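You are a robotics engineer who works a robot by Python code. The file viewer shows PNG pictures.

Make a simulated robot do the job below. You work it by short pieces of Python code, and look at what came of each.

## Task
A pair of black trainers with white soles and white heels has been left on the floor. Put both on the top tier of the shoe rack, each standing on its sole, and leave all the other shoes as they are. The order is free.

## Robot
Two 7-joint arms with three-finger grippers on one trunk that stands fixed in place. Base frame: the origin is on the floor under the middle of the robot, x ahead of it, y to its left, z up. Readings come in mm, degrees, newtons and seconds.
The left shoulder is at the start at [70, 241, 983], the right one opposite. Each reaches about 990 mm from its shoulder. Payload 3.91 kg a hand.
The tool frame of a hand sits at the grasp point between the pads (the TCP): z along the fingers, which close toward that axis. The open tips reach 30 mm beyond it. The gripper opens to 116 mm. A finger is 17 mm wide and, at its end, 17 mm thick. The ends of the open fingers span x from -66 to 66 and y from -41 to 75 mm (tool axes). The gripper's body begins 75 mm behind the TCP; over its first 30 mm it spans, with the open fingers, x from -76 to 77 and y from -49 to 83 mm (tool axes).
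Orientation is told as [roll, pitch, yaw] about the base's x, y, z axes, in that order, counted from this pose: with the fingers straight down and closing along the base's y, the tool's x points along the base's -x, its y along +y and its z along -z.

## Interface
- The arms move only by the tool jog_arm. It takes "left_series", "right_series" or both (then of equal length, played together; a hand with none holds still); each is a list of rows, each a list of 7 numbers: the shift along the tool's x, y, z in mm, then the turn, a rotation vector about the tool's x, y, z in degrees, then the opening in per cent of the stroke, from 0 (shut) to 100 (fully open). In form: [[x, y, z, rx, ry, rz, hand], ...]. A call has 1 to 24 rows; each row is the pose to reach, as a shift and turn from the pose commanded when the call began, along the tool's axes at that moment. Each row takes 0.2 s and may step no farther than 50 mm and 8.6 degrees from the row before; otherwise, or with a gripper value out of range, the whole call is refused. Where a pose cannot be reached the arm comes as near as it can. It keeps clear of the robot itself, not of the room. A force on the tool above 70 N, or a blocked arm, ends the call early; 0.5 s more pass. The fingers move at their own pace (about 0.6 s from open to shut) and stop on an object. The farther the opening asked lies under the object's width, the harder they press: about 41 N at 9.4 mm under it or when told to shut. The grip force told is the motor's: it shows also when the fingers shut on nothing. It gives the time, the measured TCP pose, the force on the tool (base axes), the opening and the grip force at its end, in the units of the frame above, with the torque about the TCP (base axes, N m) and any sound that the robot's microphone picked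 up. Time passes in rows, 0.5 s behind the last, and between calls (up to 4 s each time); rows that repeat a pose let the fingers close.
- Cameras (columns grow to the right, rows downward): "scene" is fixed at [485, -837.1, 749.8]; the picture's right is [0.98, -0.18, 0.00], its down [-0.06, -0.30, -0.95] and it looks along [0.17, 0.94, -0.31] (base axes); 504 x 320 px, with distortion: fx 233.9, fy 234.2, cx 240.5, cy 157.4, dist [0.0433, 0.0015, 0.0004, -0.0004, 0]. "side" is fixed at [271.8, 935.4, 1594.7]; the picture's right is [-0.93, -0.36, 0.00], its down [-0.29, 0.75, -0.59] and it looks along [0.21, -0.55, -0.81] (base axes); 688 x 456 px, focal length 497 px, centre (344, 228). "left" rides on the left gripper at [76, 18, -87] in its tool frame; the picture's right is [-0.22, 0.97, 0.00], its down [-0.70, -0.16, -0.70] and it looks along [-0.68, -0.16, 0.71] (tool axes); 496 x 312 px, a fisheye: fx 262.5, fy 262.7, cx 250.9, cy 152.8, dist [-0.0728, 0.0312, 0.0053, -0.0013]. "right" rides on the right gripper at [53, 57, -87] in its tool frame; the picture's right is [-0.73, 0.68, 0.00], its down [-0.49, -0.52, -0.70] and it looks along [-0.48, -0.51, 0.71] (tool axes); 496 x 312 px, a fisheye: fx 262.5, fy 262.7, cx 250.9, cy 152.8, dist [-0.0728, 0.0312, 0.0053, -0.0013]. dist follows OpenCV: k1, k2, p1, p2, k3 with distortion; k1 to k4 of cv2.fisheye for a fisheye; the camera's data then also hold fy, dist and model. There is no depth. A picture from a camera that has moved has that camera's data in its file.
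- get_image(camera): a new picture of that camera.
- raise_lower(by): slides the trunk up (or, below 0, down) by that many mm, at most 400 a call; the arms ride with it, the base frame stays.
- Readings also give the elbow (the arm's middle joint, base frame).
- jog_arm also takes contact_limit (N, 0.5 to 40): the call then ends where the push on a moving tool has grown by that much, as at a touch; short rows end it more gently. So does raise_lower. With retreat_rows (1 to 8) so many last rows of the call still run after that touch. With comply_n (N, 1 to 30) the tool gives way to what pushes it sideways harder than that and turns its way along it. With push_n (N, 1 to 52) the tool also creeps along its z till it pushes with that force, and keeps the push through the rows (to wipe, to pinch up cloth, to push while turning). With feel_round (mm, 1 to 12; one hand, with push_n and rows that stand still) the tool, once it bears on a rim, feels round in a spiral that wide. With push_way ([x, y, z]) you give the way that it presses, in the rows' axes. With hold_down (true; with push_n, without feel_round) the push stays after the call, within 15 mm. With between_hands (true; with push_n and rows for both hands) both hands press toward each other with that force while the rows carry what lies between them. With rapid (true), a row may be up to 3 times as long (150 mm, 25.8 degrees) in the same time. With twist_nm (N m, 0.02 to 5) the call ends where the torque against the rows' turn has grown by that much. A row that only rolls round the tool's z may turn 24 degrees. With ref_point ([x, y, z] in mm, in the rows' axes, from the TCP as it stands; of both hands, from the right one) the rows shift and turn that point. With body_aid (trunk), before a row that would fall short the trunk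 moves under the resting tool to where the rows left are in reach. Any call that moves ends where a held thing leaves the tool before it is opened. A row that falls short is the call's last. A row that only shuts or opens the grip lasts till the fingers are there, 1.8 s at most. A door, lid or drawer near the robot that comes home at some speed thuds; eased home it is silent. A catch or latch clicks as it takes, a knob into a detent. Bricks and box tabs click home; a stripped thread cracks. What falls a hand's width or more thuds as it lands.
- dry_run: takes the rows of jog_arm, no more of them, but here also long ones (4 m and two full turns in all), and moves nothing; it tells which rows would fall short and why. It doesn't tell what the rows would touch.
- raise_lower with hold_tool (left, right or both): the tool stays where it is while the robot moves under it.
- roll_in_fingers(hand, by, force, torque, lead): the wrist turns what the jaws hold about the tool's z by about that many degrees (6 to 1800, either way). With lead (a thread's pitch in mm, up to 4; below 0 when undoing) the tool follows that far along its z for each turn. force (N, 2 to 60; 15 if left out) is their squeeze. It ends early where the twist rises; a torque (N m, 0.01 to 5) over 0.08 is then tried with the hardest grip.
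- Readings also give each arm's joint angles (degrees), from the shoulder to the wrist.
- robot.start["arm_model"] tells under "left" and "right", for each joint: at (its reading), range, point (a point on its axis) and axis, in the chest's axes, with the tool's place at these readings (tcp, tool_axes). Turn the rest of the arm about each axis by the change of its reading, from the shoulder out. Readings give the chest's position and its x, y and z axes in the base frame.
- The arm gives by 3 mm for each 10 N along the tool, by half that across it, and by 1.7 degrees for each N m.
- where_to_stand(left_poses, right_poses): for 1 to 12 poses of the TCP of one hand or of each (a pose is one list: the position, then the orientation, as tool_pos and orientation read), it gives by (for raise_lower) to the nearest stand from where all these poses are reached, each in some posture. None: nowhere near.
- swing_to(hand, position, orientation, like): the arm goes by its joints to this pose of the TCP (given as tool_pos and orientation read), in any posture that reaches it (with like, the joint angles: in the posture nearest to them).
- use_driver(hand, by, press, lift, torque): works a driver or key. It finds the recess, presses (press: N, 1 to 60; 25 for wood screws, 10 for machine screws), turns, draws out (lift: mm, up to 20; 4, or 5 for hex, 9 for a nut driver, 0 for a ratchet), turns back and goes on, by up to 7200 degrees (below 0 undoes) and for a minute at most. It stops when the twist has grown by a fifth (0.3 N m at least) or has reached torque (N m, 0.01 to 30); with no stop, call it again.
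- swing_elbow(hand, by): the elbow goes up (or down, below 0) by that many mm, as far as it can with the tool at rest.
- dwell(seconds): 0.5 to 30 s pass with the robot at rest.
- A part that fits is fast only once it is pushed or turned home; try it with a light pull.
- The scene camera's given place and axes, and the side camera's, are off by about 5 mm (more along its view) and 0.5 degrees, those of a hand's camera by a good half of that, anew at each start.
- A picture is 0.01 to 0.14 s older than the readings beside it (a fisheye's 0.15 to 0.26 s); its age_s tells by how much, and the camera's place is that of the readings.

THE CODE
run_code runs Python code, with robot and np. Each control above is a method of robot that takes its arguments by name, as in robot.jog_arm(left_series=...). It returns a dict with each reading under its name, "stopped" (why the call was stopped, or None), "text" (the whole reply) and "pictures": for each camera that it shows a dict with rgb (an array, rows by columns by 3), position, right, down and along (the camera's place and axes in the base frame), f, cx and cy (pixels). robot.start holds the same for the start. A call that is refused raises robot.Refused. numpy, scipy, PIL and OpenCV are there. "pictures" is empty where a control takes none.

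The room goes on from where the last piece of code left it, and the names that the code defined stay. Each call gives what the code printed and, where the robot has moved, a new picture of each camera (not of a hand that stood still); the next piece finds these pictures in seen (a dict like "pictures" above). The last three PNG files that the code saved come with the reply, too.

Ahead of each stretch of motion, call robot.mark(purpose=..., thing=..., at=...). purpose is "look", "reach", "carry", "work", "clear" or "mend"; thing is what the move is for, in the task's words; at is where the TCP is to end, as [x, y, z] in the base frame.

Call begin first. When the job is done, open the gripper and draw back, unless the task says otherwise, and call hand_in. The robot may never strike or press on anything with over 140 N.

Request:
begin()

```text
The code runs in /workdir/runs/start0.
t: 0.0
left_tool_pos: [424.9, 369.4, 915.8]
left_orientation: [0.0, 0.1, -0.1]
left_contact_force: [-0.1, 0.2, -0.8]
left_torque: [-0.02, 0.02, 0.01]
left_finger_gap: 116.0
left_finger_force: 0.0
left_joint angles: [170.1, -17.3, -30.4, 125.5, 42.3, -66.5, -24.4]
left_elbow: [158.4, 147.7, 1332.3]
right_tool_pos: [710.1, -34.8, 886.0]
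right_orientation: [0.0, 0.0, 0.0]
right_contact_force: [-0.6, 0.0, 1.1]
right_torque: [-0.02, -0.02, -0.04]
right_finger_gap: 115.9
right_finger_force: 0.0
right_joint angles: [135.0, -12.6, 13.1, 63.3, 23.3, -83.1, 42.2]
right_elbow: [346.2, -151.9, 1216.4]
trunk travel left (down, up): [-520.0, 320.0]
chest position: [2.7, 0.4, 983.4]
chest axes: [[1.0, -0.0002, -0.0038], [0.0002, 1.0, -0.0007], [0.0038, 0.0007, 1.0]]
at 0 s; pictures: scene, right, left, side
```

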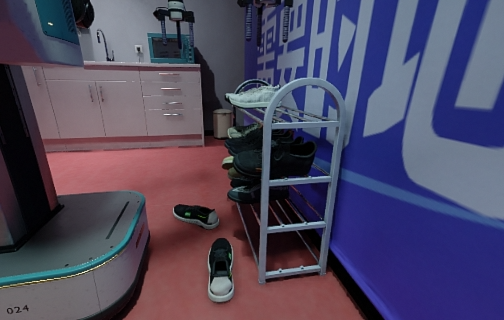

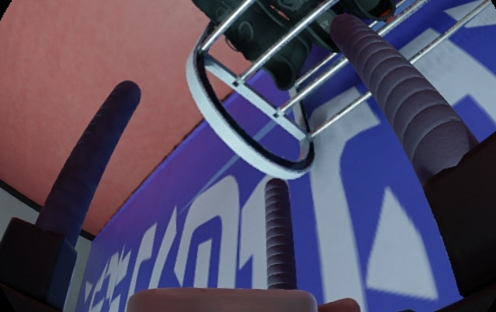

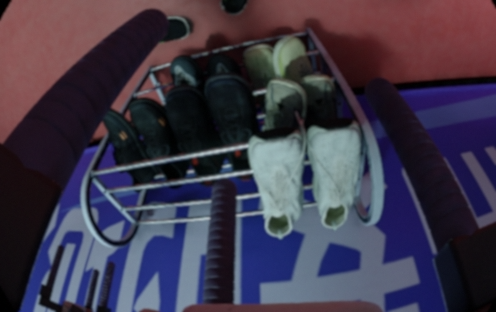

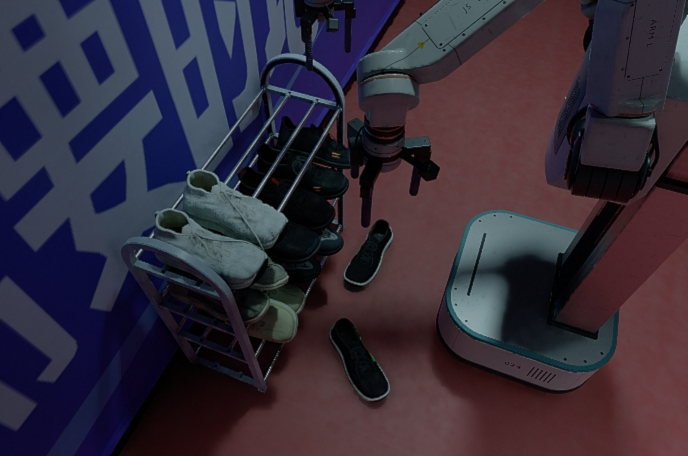

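```python
from PIL import Image
import cv2, json
S=robot.start
print(S.keys())
for k,v in S['pictures'].items():
    print(k,{a:(b if a!='rgb' else b.shape) for a,b in v.items()})
print(S['arm_model'])
def up(p,name,box=None,s=3,gain=1.0):
    a=p['rgb'] if isinstance(p,dict) else p
    if box: a=a[box[1]:box[3],box[0]:box[2]]
    a=(255*(np.clip(a/255.,0,1)**(1/gain))).astype(np.uint8)
    Image.fromarray(a).resize((a.shape[1]*s,a.shape[0]*s),Image.BICUBIC).save(name)
up(S['pictures']['scene'],'a.png',(140,60,380,320),5,1.5)
up(S['pictures']['side'],'b.png',(100,30,440,430),3,1.7)
up(S['pictures']['left'],'c.png',None,3,1.3)
```

```text
dict_keys(['stopped', 'text', 't', 'left_tool_pos', 'left_orientation', 'left_contact_force', 'left_torque', 'left_finger_gap', 'left_finger_force', 'left_joint angles', 'left_elbow', 'right_tool_pos', 'right_orientation', 'right_contact_force', 'right_torque', 'right_finger_gap', 'right_finger_force', 'right_joint angles', 'right_elbow', 'trunk travel left (down, up)', 'chest position', 'chest axes', 'pictures', 'arm_model'])
scene {'position': array([ 485. , -837.1,  749.8]), 'right': array([ 0.9834, -0.1812,  0.    ]), 'down': array([-0.0556, -0.3018, -0.9518]), 'along': array([ 0.1725,  0.936 , -0.3068]), 'f': 233.9, 'cx': 240.5, 'cy': 157.4, 'fy': 234.2, 'dist': array([ 0.0433,  0.0015,  0.0004, -0.0004,  0.    ]), 'model': 'radial', 'age_s': 0.127, 'rgb': (320, 504, 3)}
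right {'position': array([656.7,  21.6, 973.3]), 'right': array([ 0.733 ,  0.6802, -0.0013]), 'down': array([ 0.4868, -0.5233,  0.6994]), 'along': array([ 0.4751, -0.5133, -0.7147]), 'f': 262.5, 'cx': 250.9, 'cy': 152.8, 'fy': 262.7, 'dist': array([-0.0728,  0.0312,  0.0053, -0.0013]), 'model': 'fisheye', 'age_s': 0.224, 'rgb': (312, 496, 3)}
left {'position': array([ 350. ,  385.7, 1002.2]), 'right': array([ 2.238e-01,  9.746e-01, -1.000e-04]), 'down': array([ 0.6967, -0.1599,  0.6994]), 'along': array([ 0.6816, -0.1566, -0.7147]), 'f': 262.5, 'cx': 250.9, 'cy': 152.8, 'fy': 262.7, 'dist': array([-0.0728,  0.0312,  0.0053, -0.0013]), 'model': 'fisheye', 'age_s': 0.194, 'rgb': (312, 496, 3)}
side {'position': array([ 271.8,  935.4, 1594.7]), 'right': array([-0.9321, -0.3623,  0.    ]), 'down': array([-0.2927,  0.7528, -0.5896]), 'along': array([ 0.2136, -0.5495, -0.8077]), 'f': 497.3, 'cx': 344.0, 'cy': 228.0, 'age_s': 0.105, 'rgb': (456, 688, 3)}
{'left': {'at': [170.06, -17.31, -30.35, 125.53, 42.27, -66.53, -24.42], 'range': [[-66.0, 170.0], [-23.0, 147.0], [-147.0, 147.0], [2.0, 144.0], [-164.0, 164.0], [-164.0, 164.0], [-172.0, 172.0]], 'point': [[66.3, 164.4, 0.7], [66.3, 240.3, 0.8], [84.2, 207.1, 105.3], [154.4, 145.6, 349.1], [252.5, 217.4, 306.1], [416.6, 367.4, 161.8], [417.0, 367.5, 106.8]], 'axis': [[0.0, -1.0, -0.0007], [-0.9856, -0.0001, 0.1688], [-0.1612, 0.2983, -0.9408], [-0.4547, 0.8236, 0.339], [-0.6191, -0.5659, 0.5444], [0.3546, -0.7889, 0.502], [-0.0065, -0.0007, 1.0]], 'slides': [False, False, False, False, False, False, False], 'tcp': [418.1, 367.6, -63.2], 'tool_axes': [[-1.0, 0.0002, -0.0065], [0.0002, 1.0, 0.0007], [0.0065, 0.0007, -1.0]]}, 'right': {'at': [135.0, -12.59, 13.05, 63.34, 23.3, -83.14, 42.2], 'range': [[-66.0, 170.0], [-23.0, 147.0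], [-147.0, 147.0], [2.0, 144.0], [-164.0, 164.0], [-164.0, 164.0], [-172.0, 172.0]], 'point': [[66.3, -165.8, 0.5], [66.3, -241.7, 0.4], [142.6, -217.6, 77.4], [342.1, -154.1, 233.5], [464.2, -114.1, 222.5], [701.6, -35.9, 134.1], [702.0, -35.9, 79.1]], 'axis': [[0.0, -1.0, -0.0007], [0.7098, 0.0005, -0.7044], [0.6874, 0.2174, 0.6929], [-0.3099, 0.9507, 0.0091], [0.8954, 0.295, -0.3334], [0.5848, -0.6412, -0.4968], [0.0068, 0.001, -1.0]], 'slides': [False, False, False, False, False, False, False], 'tcp': [703.1, -35.7, -90.8], 'tool_axes': [[-1.0, 0.0003, -0.0068], [0.0003, 1.0, 0.001], [0.0068, 0.001, -1.0]]}}
at 0 s; pictures: a.png, b.png, c.png
```

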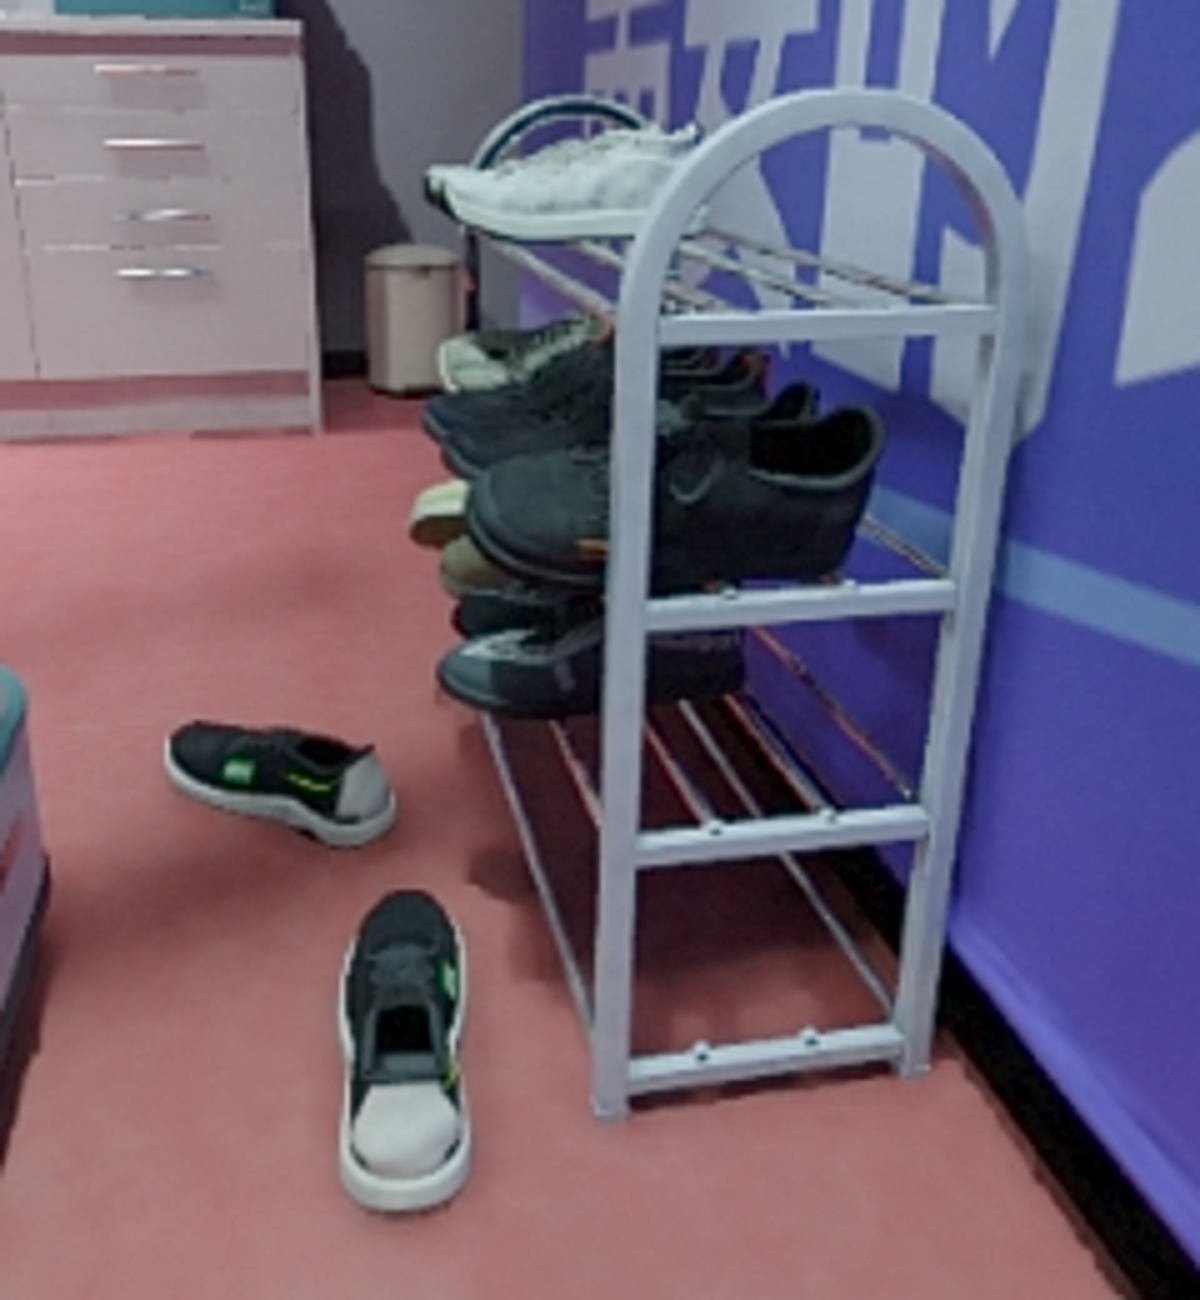

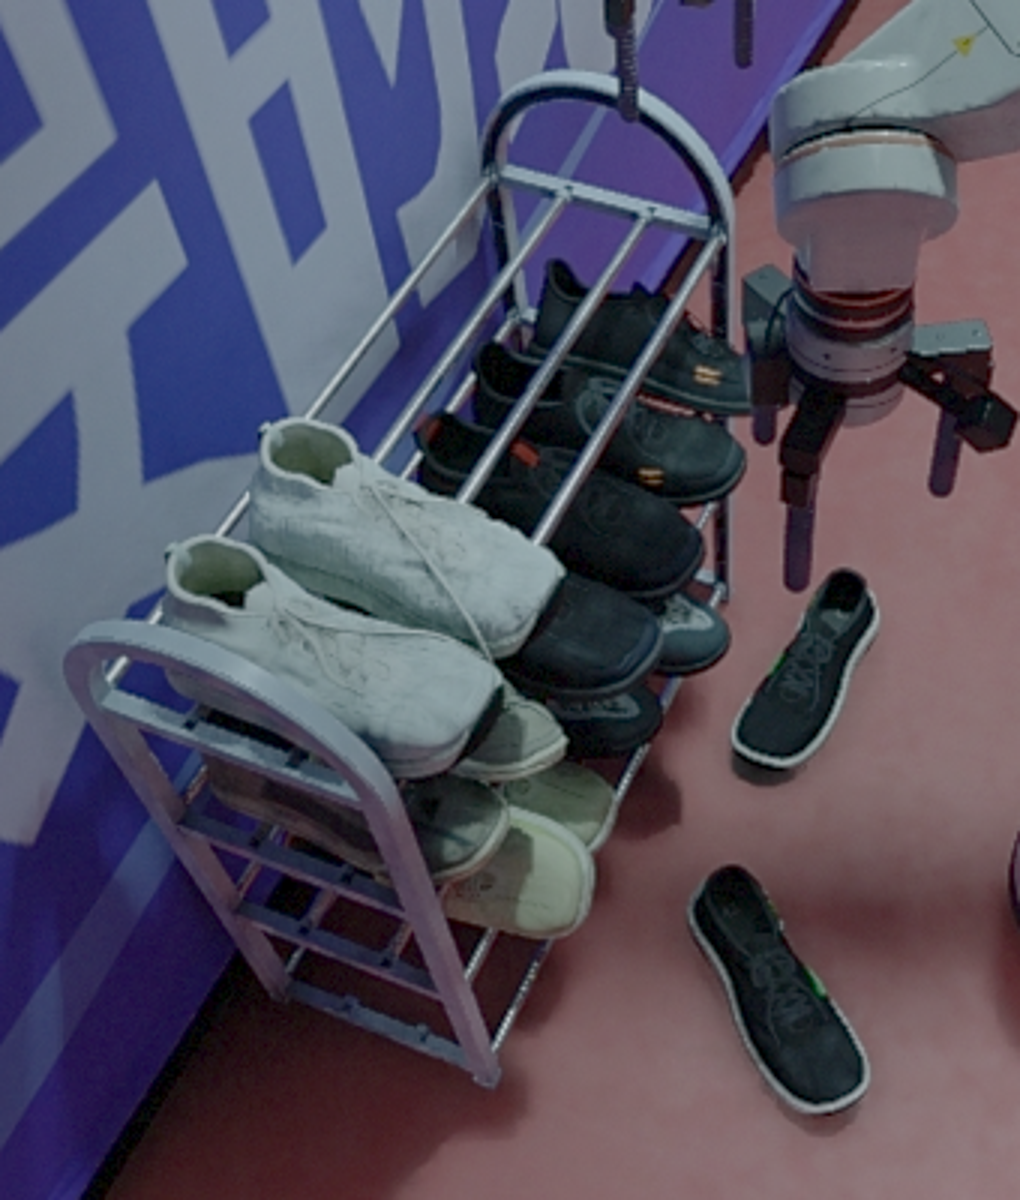

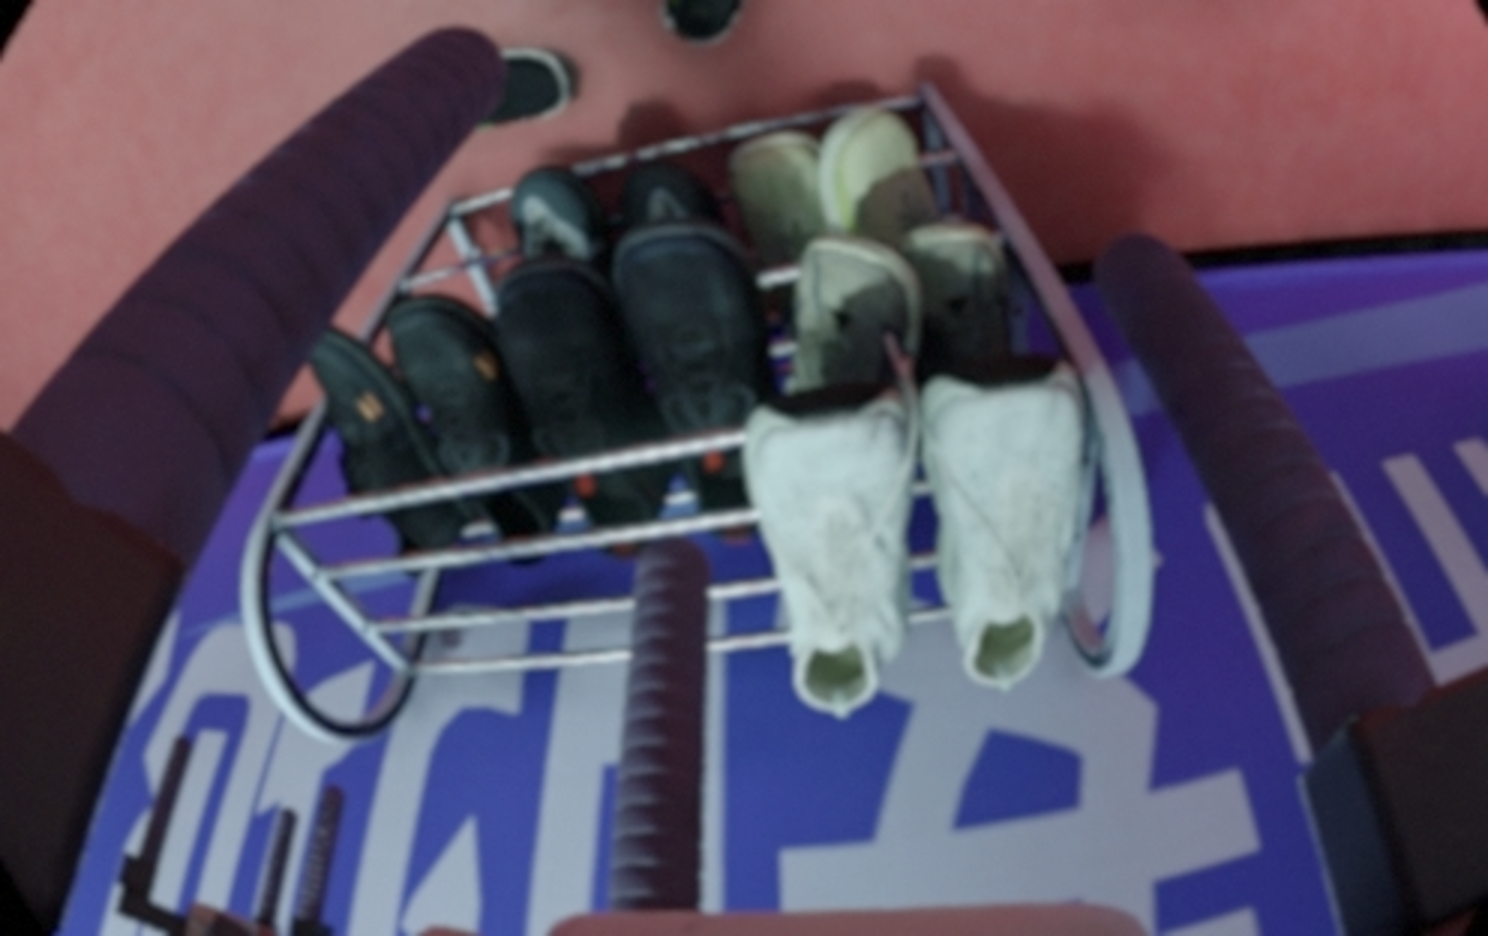

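```python
from scipy.spatial.transform import Rotation as Rot
np.set_printoptions(precision=1,suppress=True,linewidth=160)
def Kof(p): return np.array([[p['f'],0,p['cx']],[0,p.get('fy',p['f']),p['cy']],[0,0,1.]])
def Rof(p): return np.array([p['right'],p['down'],p['along']]).T
def ray(p,u,v):
    pt=np.array([[[u,v]]],float)
    m=p.get('model')
    if m=='fisheye': n=cv2.fisheye.undistortPoints(pt,Kof(p),np.array(p['dist'],float))[0,0]
    elif m=='radial': n=cv2.undistortPoints(pt,Kof(p),np.array(p['dist'],float))[0,0]
    else: n=[(u-p['cx'])/p['f'],(v-p['cy'])/p['f']]
    d=Rof(p)@np.array([n[0],n[1],1.]); return np.array(p['position'],float),d/np.linalg.norm(d)
def proj(p,X):
    X=np.atleast_2d(np.array(X,float)); c=(X-p['position'])@Rof(p)
    m=p.get('model')
    if m=='fisheye':
        r=np.hypot(c[:,0],c[:,1]); th=np.arctan2(r,c[:,2]); k=p['dist']
        td=th*(1+k[0]*th**2+k[1]*th**4+k[2]*th**6+k[3]*th**8)
        return np.c_[p['f']*td*c[:,0]/r+p['cx'],p['fy']*td*c[:,1]/r+p['cy']]
    d=np.array(p['dist'],float) if m=='radial' else np.zeros(5)
    return cv2.projectPoints(c.reshape(-1,1,3),np.zeros(3),np.zeros(3),Kof(p),d)[0].reshape(-1,2)
def onz(p,u,v,z):
    o,d=ray(p,u,v); return o+d*(z-o[2])/d[2]
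def tri(*obs):
    A=np.zeros((3,3));b=np.zeros(3);rs=[]
    for p,u,v in obs:
        o,d=ray(p,u,v);M=np.eye(3)-np.outer(d,d);A+=M;b+=M@o;rs.append((o,M))
    X=np.linalg.solve(A,b); return X,np.array([np.linalg.norm(M@(X-o)) for o,M in rs])
P0=S['pictures']; sc,sd,lf,rt=P0['scene'],P0['side'],P0['left'],P0['right']
A=lambda u,v:(sc,140+(u+.5)/5-.5,60+(v+.5)/5-.5)
B=lambda u,v:(sd,100+(u+.5)/3-.5,30+(v+.5)/3-.5)
C=lambda u,v:(lf,(u+.5)/3-.5,(v+.5)/3-.5)
print('foot near front',onz(*A(610,1115),0),'near back',onz(*A(912,1073),0))
print('foot far front',onz(*B(487,1085),0),onz(*C(925,88),0),'far back',onz(*B(278,998),0))
print('top front rail near end',tri(A(640,325),B(716,238),C(272,522)))
print('top back rail near end',tri(A(985,312),B(490,178),C(415,668),(rt,310,137)))
print('rail2',tri(B(645,215),C(322,575),(rt,237,82)))
print('rail3',tri(B(567,193),C(376,628),(rt,277,115)))
print('rail1',tri(B(716,238),C(272,522),(rt,202,50)))
print('arch top',tri(A(850,92),B(600,75)))
print('far arch top',tri(A(565,97),B(230,655)))
for n,o in dict(s1heel=A(405,1205),s1toe=A(405,895),s2heel=A(375,838),s2toe=A(168,765),b1toe=B(757,768),b1heel=B(850,575),b2toe=B(840,1108),b2heel=B(718,872)).items():
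    print(n,[onz(*o,z) for z in (0,30,60,90)])
up(sc,'a.png',(160,190,260,310),10,1.5)
up(sd,'b.png',(320,210,410,300),11,2.0)
up(sd,'c.png',(310,310,410,410),10,2.0)
```

```text
foot near front [ 699.  -132.2   -0. ] near back [ 952.6 -134.     0. ]
foot far front [703.6 549.2   0. ] [688.9 539.5   0. ] far back [962.5 546.8   0. ]
top front rail near end (array([ 700.2, -130.9,  619.4]), array([2.9, 4.5, 5.4]))
top back rail near end (array([ 943.8, -125.9,  620. ]), array([2.6, 5.1, 3.9, 3.8]))
rail2 (array([ 779.7, -138. ,  613.1]), array([3.9, 1.2, 4.2]))
rail3 (array([ 872.3, -140.3,  610. ]), array([3.4, 6. , 3.6]))
rail1 (array([ 699.4, -130.6,  617.7]), array([4.5, 5.1, 1.3]))
arch top (array([ 823.4, -143.9,  760. ]), array([1., 1.]))
far arch top (array([800.3, 532.3, 758.8]), array([8.3, 8.3]))
s1heel [array([ 533.6, -180.6,   -0. ]), array([ 531.6, -206.9,   30. ]), array([ 529.7, -233.1,   60. ]), array([ 527.7, -259.4,   90. ])]
s1toe [array([567.9, 163.6,   0. ]), array([564.6, 123.6,  30. ]), array([561.3,  83.5,  60. ]), array([558. ,  43.5,  90. ])]
s2heel [array([545.7, 265.7,   0. ]), array([543.2, 221.6,  30. ]), array([540.8, 177.4,  60. ]), array([538.4, 133.3,  90. ])]
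s2toe [array([312.8, 461.2,   0. ]), array([319.7, 409.2,  30. ]), array([326.6, 357.3,  60. ]), array([333.5, 305.4,  90. ])]
b1toe [array([571.5,  83.4,  -0. ]), array([565.9,  99.5,  30. ]), array([560.3, 115.5,  60. ]), array([554.6, 131.5,  90. ])]
b1heel [array([ 559.8, -237. ,    0. ]), array([ 554.3, -215. ,   30. ]), array([ 548.9, -192.9,   60. ]), array([ 543.5, -170.8,   90. ])]
b2toe [array([344.6, 435.7,   0. ]), array([343.2, 445.1,  30. ]), array([341.8, 454.5,  60. ]), array([340.5, 463.9,  90. ])]
b2heel [array([565. , 229.3,   0. ]), array([559.5, 242.6,  30. ]), array([554. , 255.9,  60. ]), array([548.4, 269.2,  90. ])]
at 0 s; pictures: a.png, b.png, c.png
```

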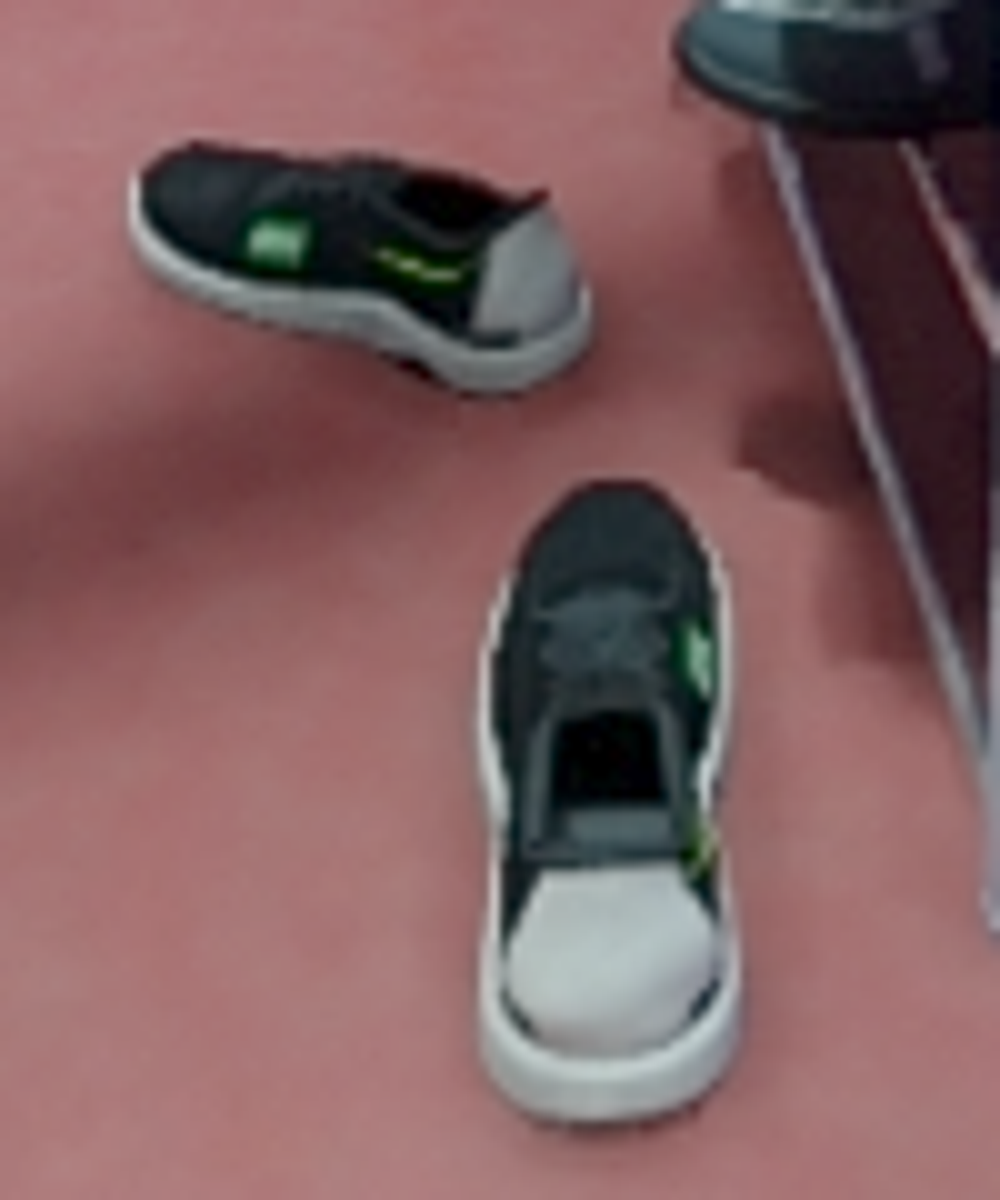

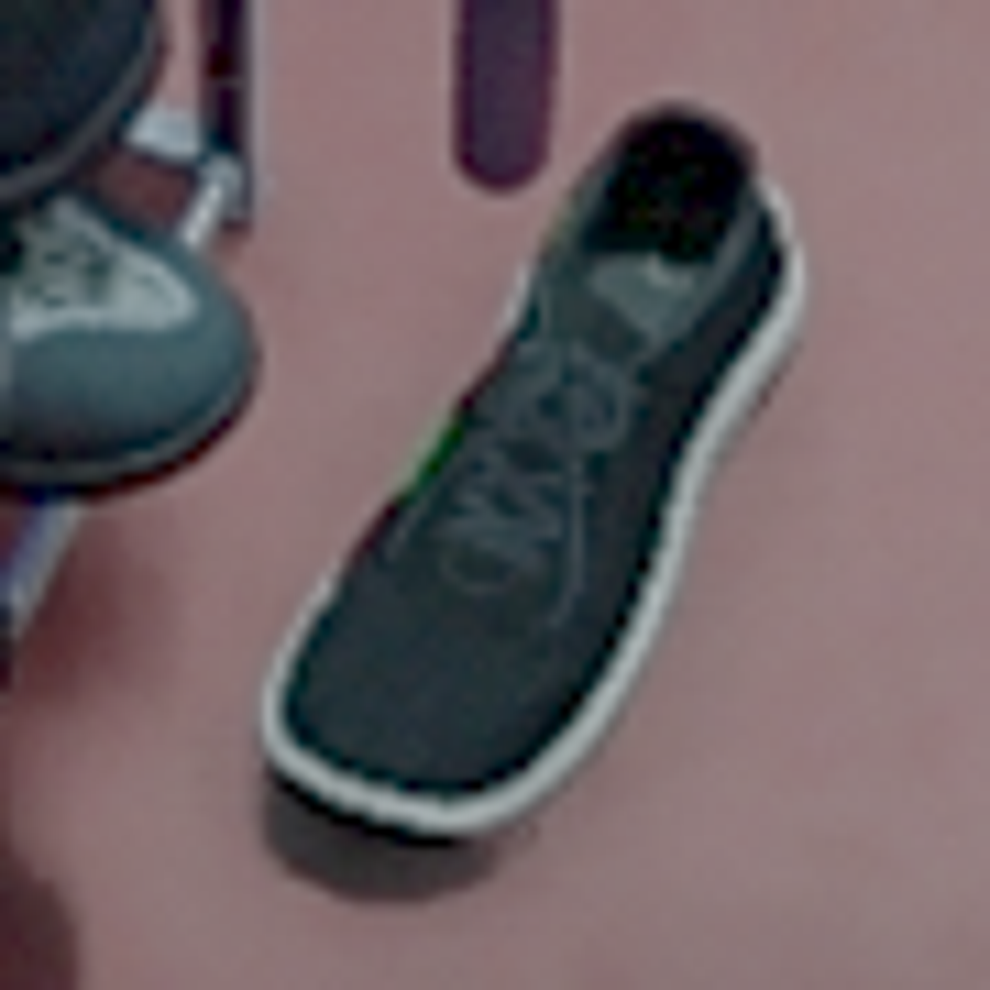

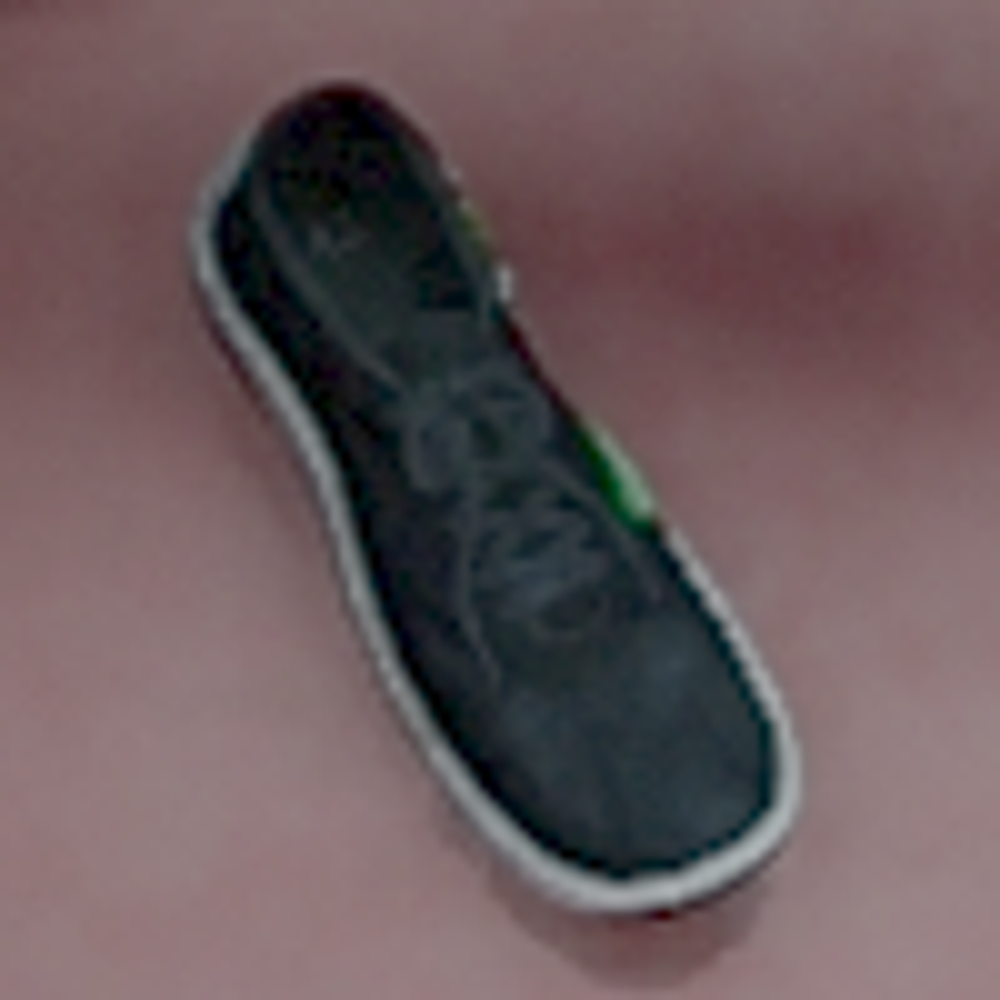

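```python
def ortho(p,x0,x1,y0,y1,z,s=2,gain=1.8,grid=50):
    # picture: up=+x, left=+y
    xs=np.arange(x1,x0,-1/s); ys=np.arange(y1,y0,-1/s)
    Y,X=np.meshgrid(ys,xs)
    uv=proj(p,np.c_[X.ravel(),Y.ravel(),np.full(X.size,z)]).astype(np.float32)
    im=cv2.remap(p['rgb'],uv[:,0].reshape(X.shape),uv[:,1].reshape(X.shape),cv2.INTER_CUBIC)
    im=np.ascontiguousarray((255*(im/255.)**(1/gain)).astype(np.uint8))
    ov=im.copy()
    for x in range(int(np.ceil(x0/grid))*grid,int(x1)+1,grid):
        r=int((x1-x)*s); cv2.line(ov,(0,r),(im.shape[1],r),(255,255,0),1)
    for y in range(int(np.ceil(y0/grid))*grid,int(y1)+1,grid):
        c=int((y1-y)*s); cv2.line(ov,(c,0),(c,im.shape[0]),(255,255,0),1)
    im=cv2.addWeighted(im,.7,ov,.3,0)
    for x in range(int(np.ceil(x0/grid))*grid,int(x1)+1,grid):
        cv2.putText(im,str(x),(2,int((x1-x)*s)-2),0,.45,(255,255,0),1)
    for y in range(int(np.ceil(y0/grid))*grid,int(y1)+1,grid):
        cv2.putText(im,str(y),(int((y1-y)*s)+2,12),0,.45,(255,255,0),1)
    return im
Image.fromarray(ortho(sd,250,720,-260,520,28)).save('a.png')
Image.fromarray(ortho(sc,250,720,-260,520,28)).save('b.png')
Image.fromarray(np.vstack([ortho(sd,600,1020,-200,600,622,1.5),ortho(lf,600,1020,-200,600,622,1.5,1.2)])).save('c.png')
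A2=lambda u,v:(sc,160+(u+.5)/10-.5,190+(v+.5)/10-.5)
B1=lambda u,v:(sd,320+(u+.5)/11-.5,210+(v+.5)/11-.5)
B2=lambda u,v:(sd,310+(u+.5)/10-.5,310+(v+.5)/10-.5)
print('1 heel top',tri(A2(605,860),B1(690,108)))
print('1 green',tri(A2(698,660),B1(435,455)))
print('1 tongue top',tri(A2(605,700),B1(600,320)))
print('1 bow',tri(A2(600,655),B1(560,400)))
print('2 heel top',tri(A2(535,205),B2(325,85)))
print('2 green',tri(A2(278,242),B2(615,475)))
print('2 tongue',tri(A2(400,170),B2(440,320)))
```

```text
1 heel top (array([ 540.9, -170.4,  100.8]), array([6.1, 6.1]))
1 green (array([587. , -31.6,  59.2]), array([0.8, 0.8]))
1 tongue top (array([545.8, -82.7,  90.6]), array([2.7, 2.7]))
1 bow (array([547.7, -51. ,  85. ]), array([3.6, 3.6]))
2 heel top (array([540. , 264.8, 105.4]), array([0.7, 0.7]))
2 green (array([407.1, 336.6,  56.7]), array([3.9, 3.9]))
2 tongue (array([473.7, 325.4, 100.1]), array([2.4, 2.4]))
at 0 s; pictures: a.png, b.png, c.png
```

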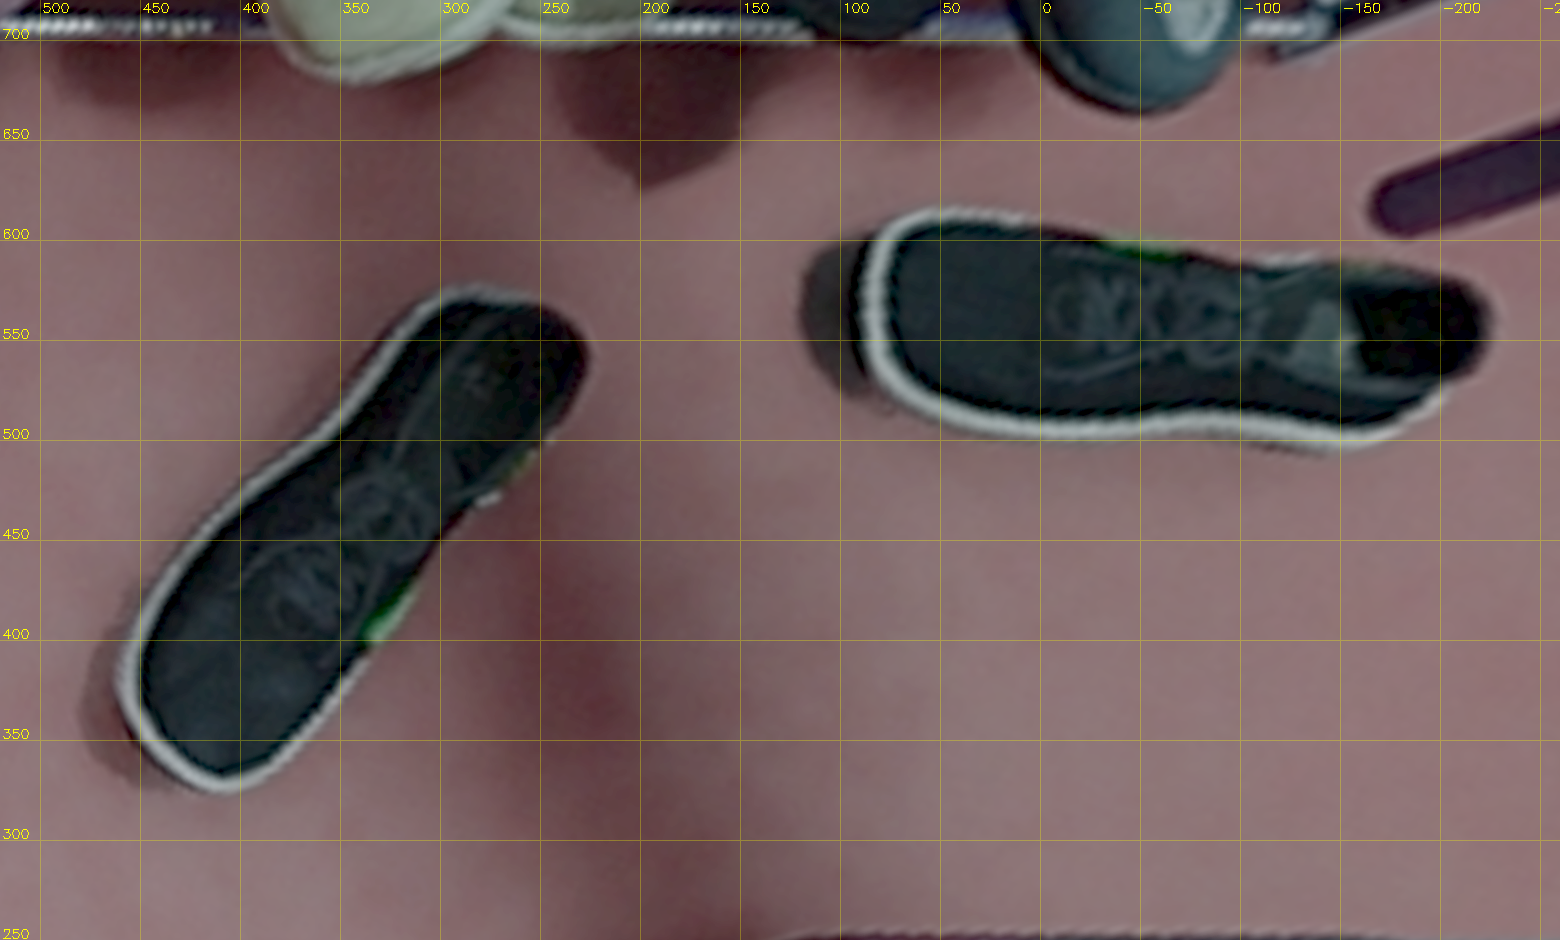

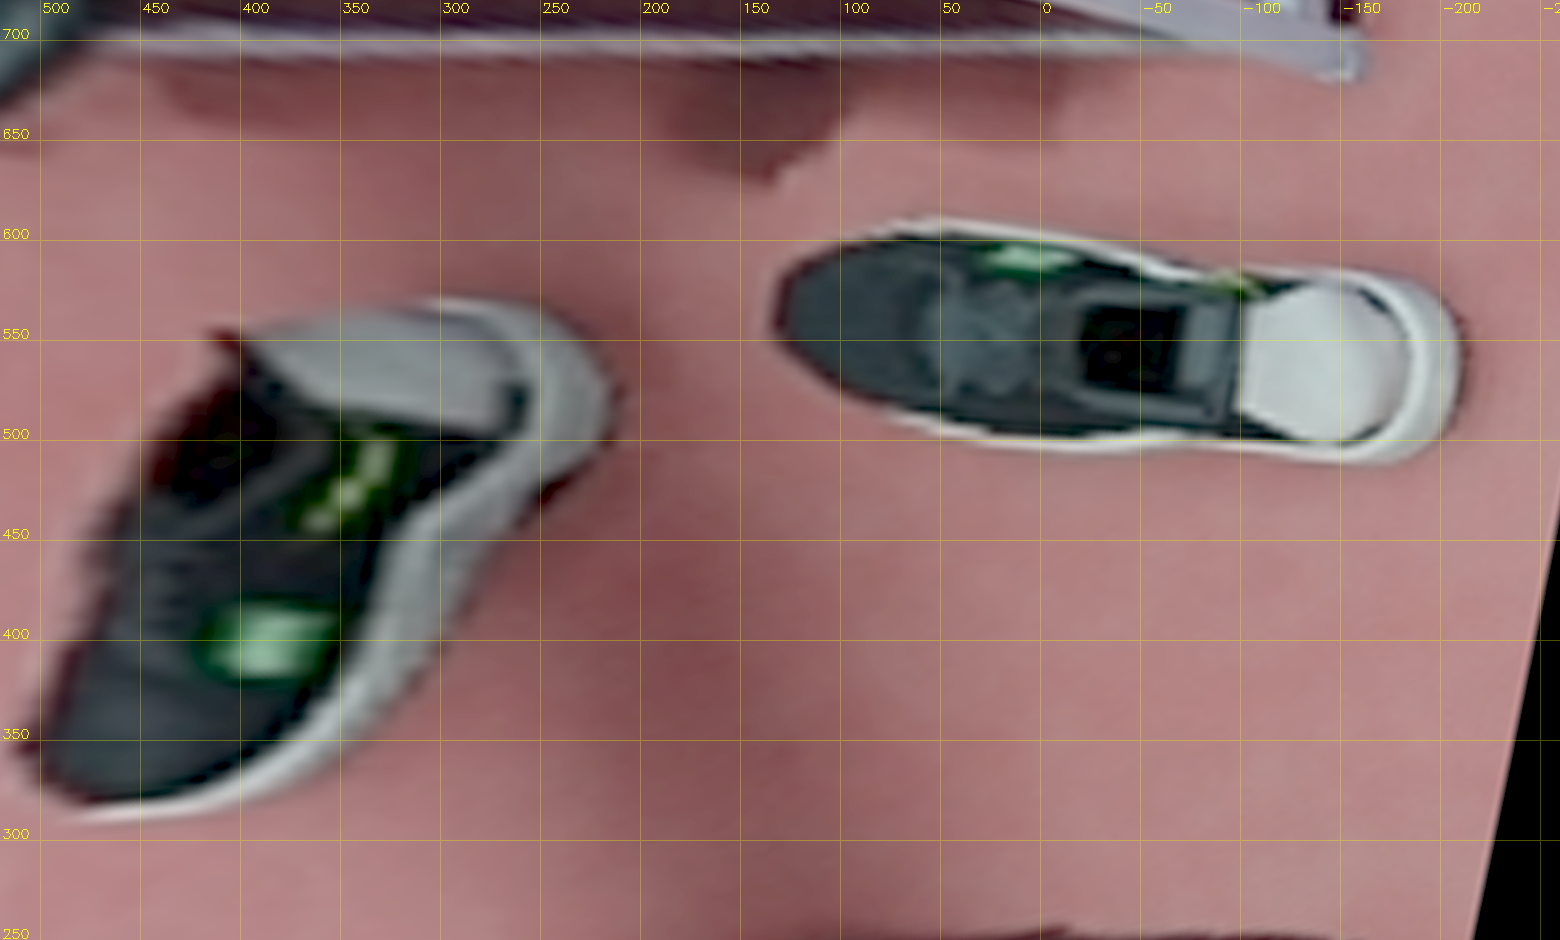

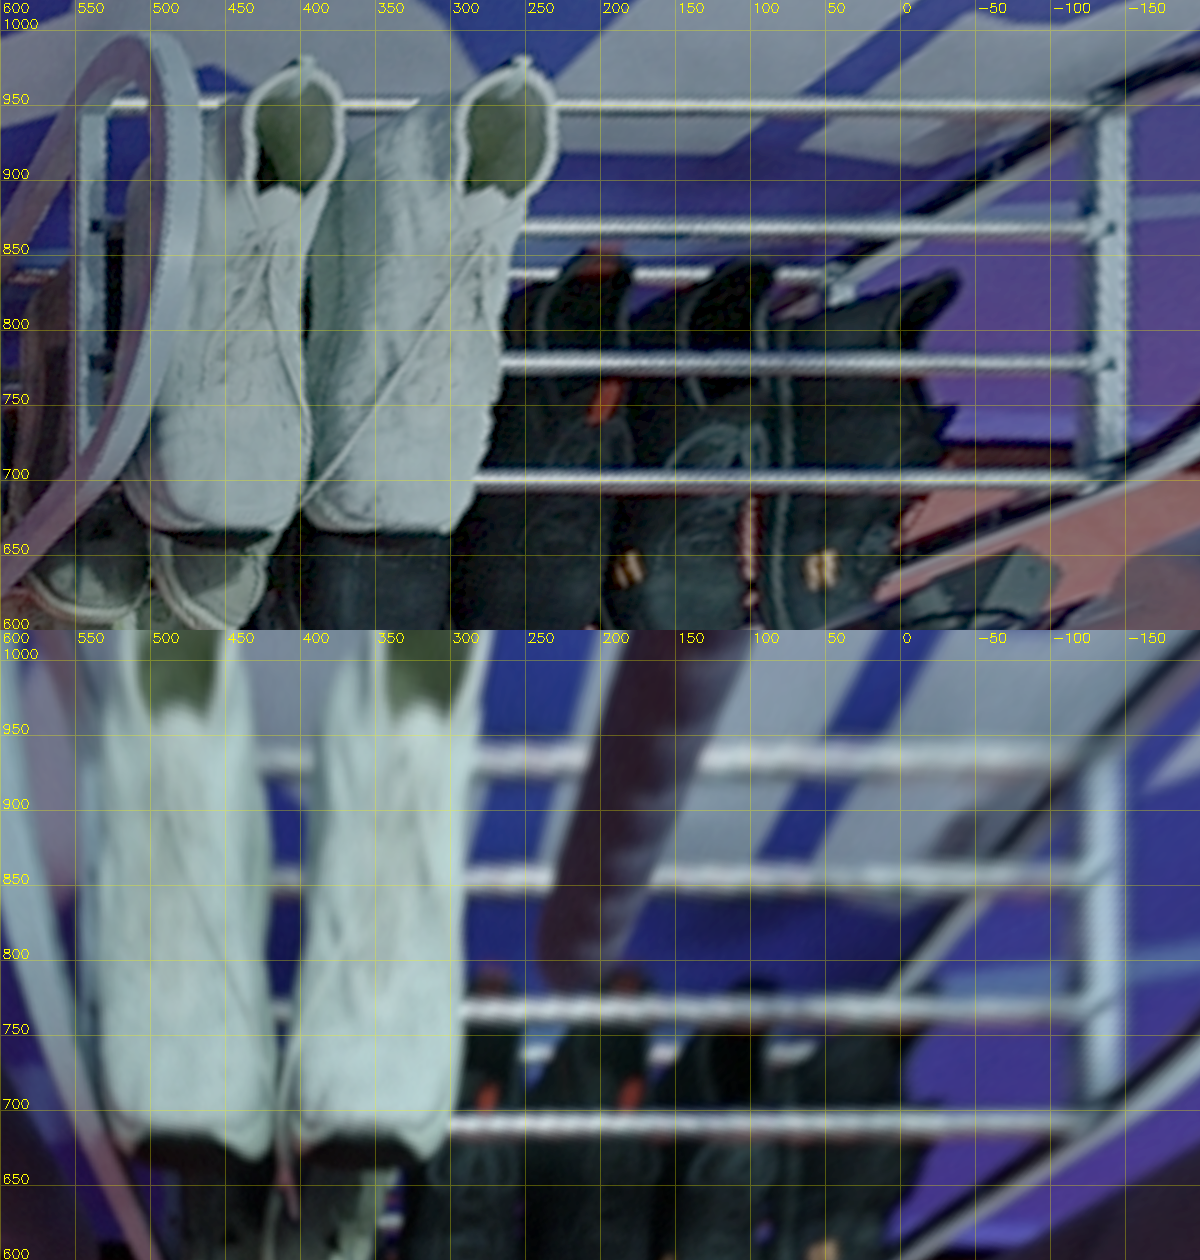

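```python
print('wall base',onz(*A(1130,1295),0),onz(*A(940,1015),0),onz(*B(110,1195),0),onz(*B(240,975),0))
print('black toe1',tri(A(466,510),C(325,330)),tri(A(466,510),B(775,395)))
print('black toe2',tri(B(745,462),C(420,298)))
print('navy toe1',tri(B(703,550),C(550,262),A(440,450)))
print('navy toe2',tri(B(660,645),C(675,228),A(424,415)))
print('teal toe',tri(A(438,675),B(729,645),C(548,170)))
print('teal2 toe',tri(A(453,615),B(662,722),C(660,165)))
print('cream toe',tri(A(410,515),B(592,890),C(870,112)))
print('white toe',tri(A(428,185),B(550,605),C(825,400)))
print('base front top', [onz(sd,*uv,z) for uv in [(470,220),(447,300)] for z in (200,250,300)])
print('base', tri((sc,143,197),(sd,447,305)))
up(sd,'a.png',(280,0,480,240),5,2.0)
up(sc,'b.png',(130,0,310,80),8,2.0)
up(rt,'c.png',None,3,1.5)
```

```text
wall base [ 999.  -326.8    0. ] [1009.1  -79.3    0. ] [1012.2  789.7    0. ] [1016.1  539.1    0. ]
black toe1 (array([599.9, -66.4, 483.5]), array([0.5, 0.5])) (array([607.6, -66.9, 486.1]), array([8.6, 8.6]))
black toe2 (array([605.3,  37.9, 488.5]), array([9.3, 9.3]))
navy toe1 (array([610.6, 147.4, 470. ]), array([13.4, 12.2,  3.9]))
navy toe2 (array([607.1, 258.4, 472.7]), array([8.5, 8.2, 2.2]))
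teal toe (array([599.6, 106.4, 271. ]), array([2.2, 7. , 6.7]))
teal2 toe (array([627.6, 221.8, 275.7]), array([1.2, 5.7, 5.9]))
cream toe (array([606.4, 432.1, 310.3]), array([2.5, 6.6, 7.9]))
white toe (array([632.6, 366.2, 676.4]), array([4.4, 8.7, 7. ]))
base front top [array([ 240.6, -206.3,  200. ]), array([ 241.7, -165.3,  250. ]), array([ 242.8, -124.4,  300. ]), array([237.7, 130.3, 200. ]), array([238.9, 159.1, 250. ]), array([240.1, 188. , 300. ])]
base (array([231.6, 178.4, 256.6]), array([3.4, 3.4]))
at 0 s; pictures: a.png, b.png, c.png
```

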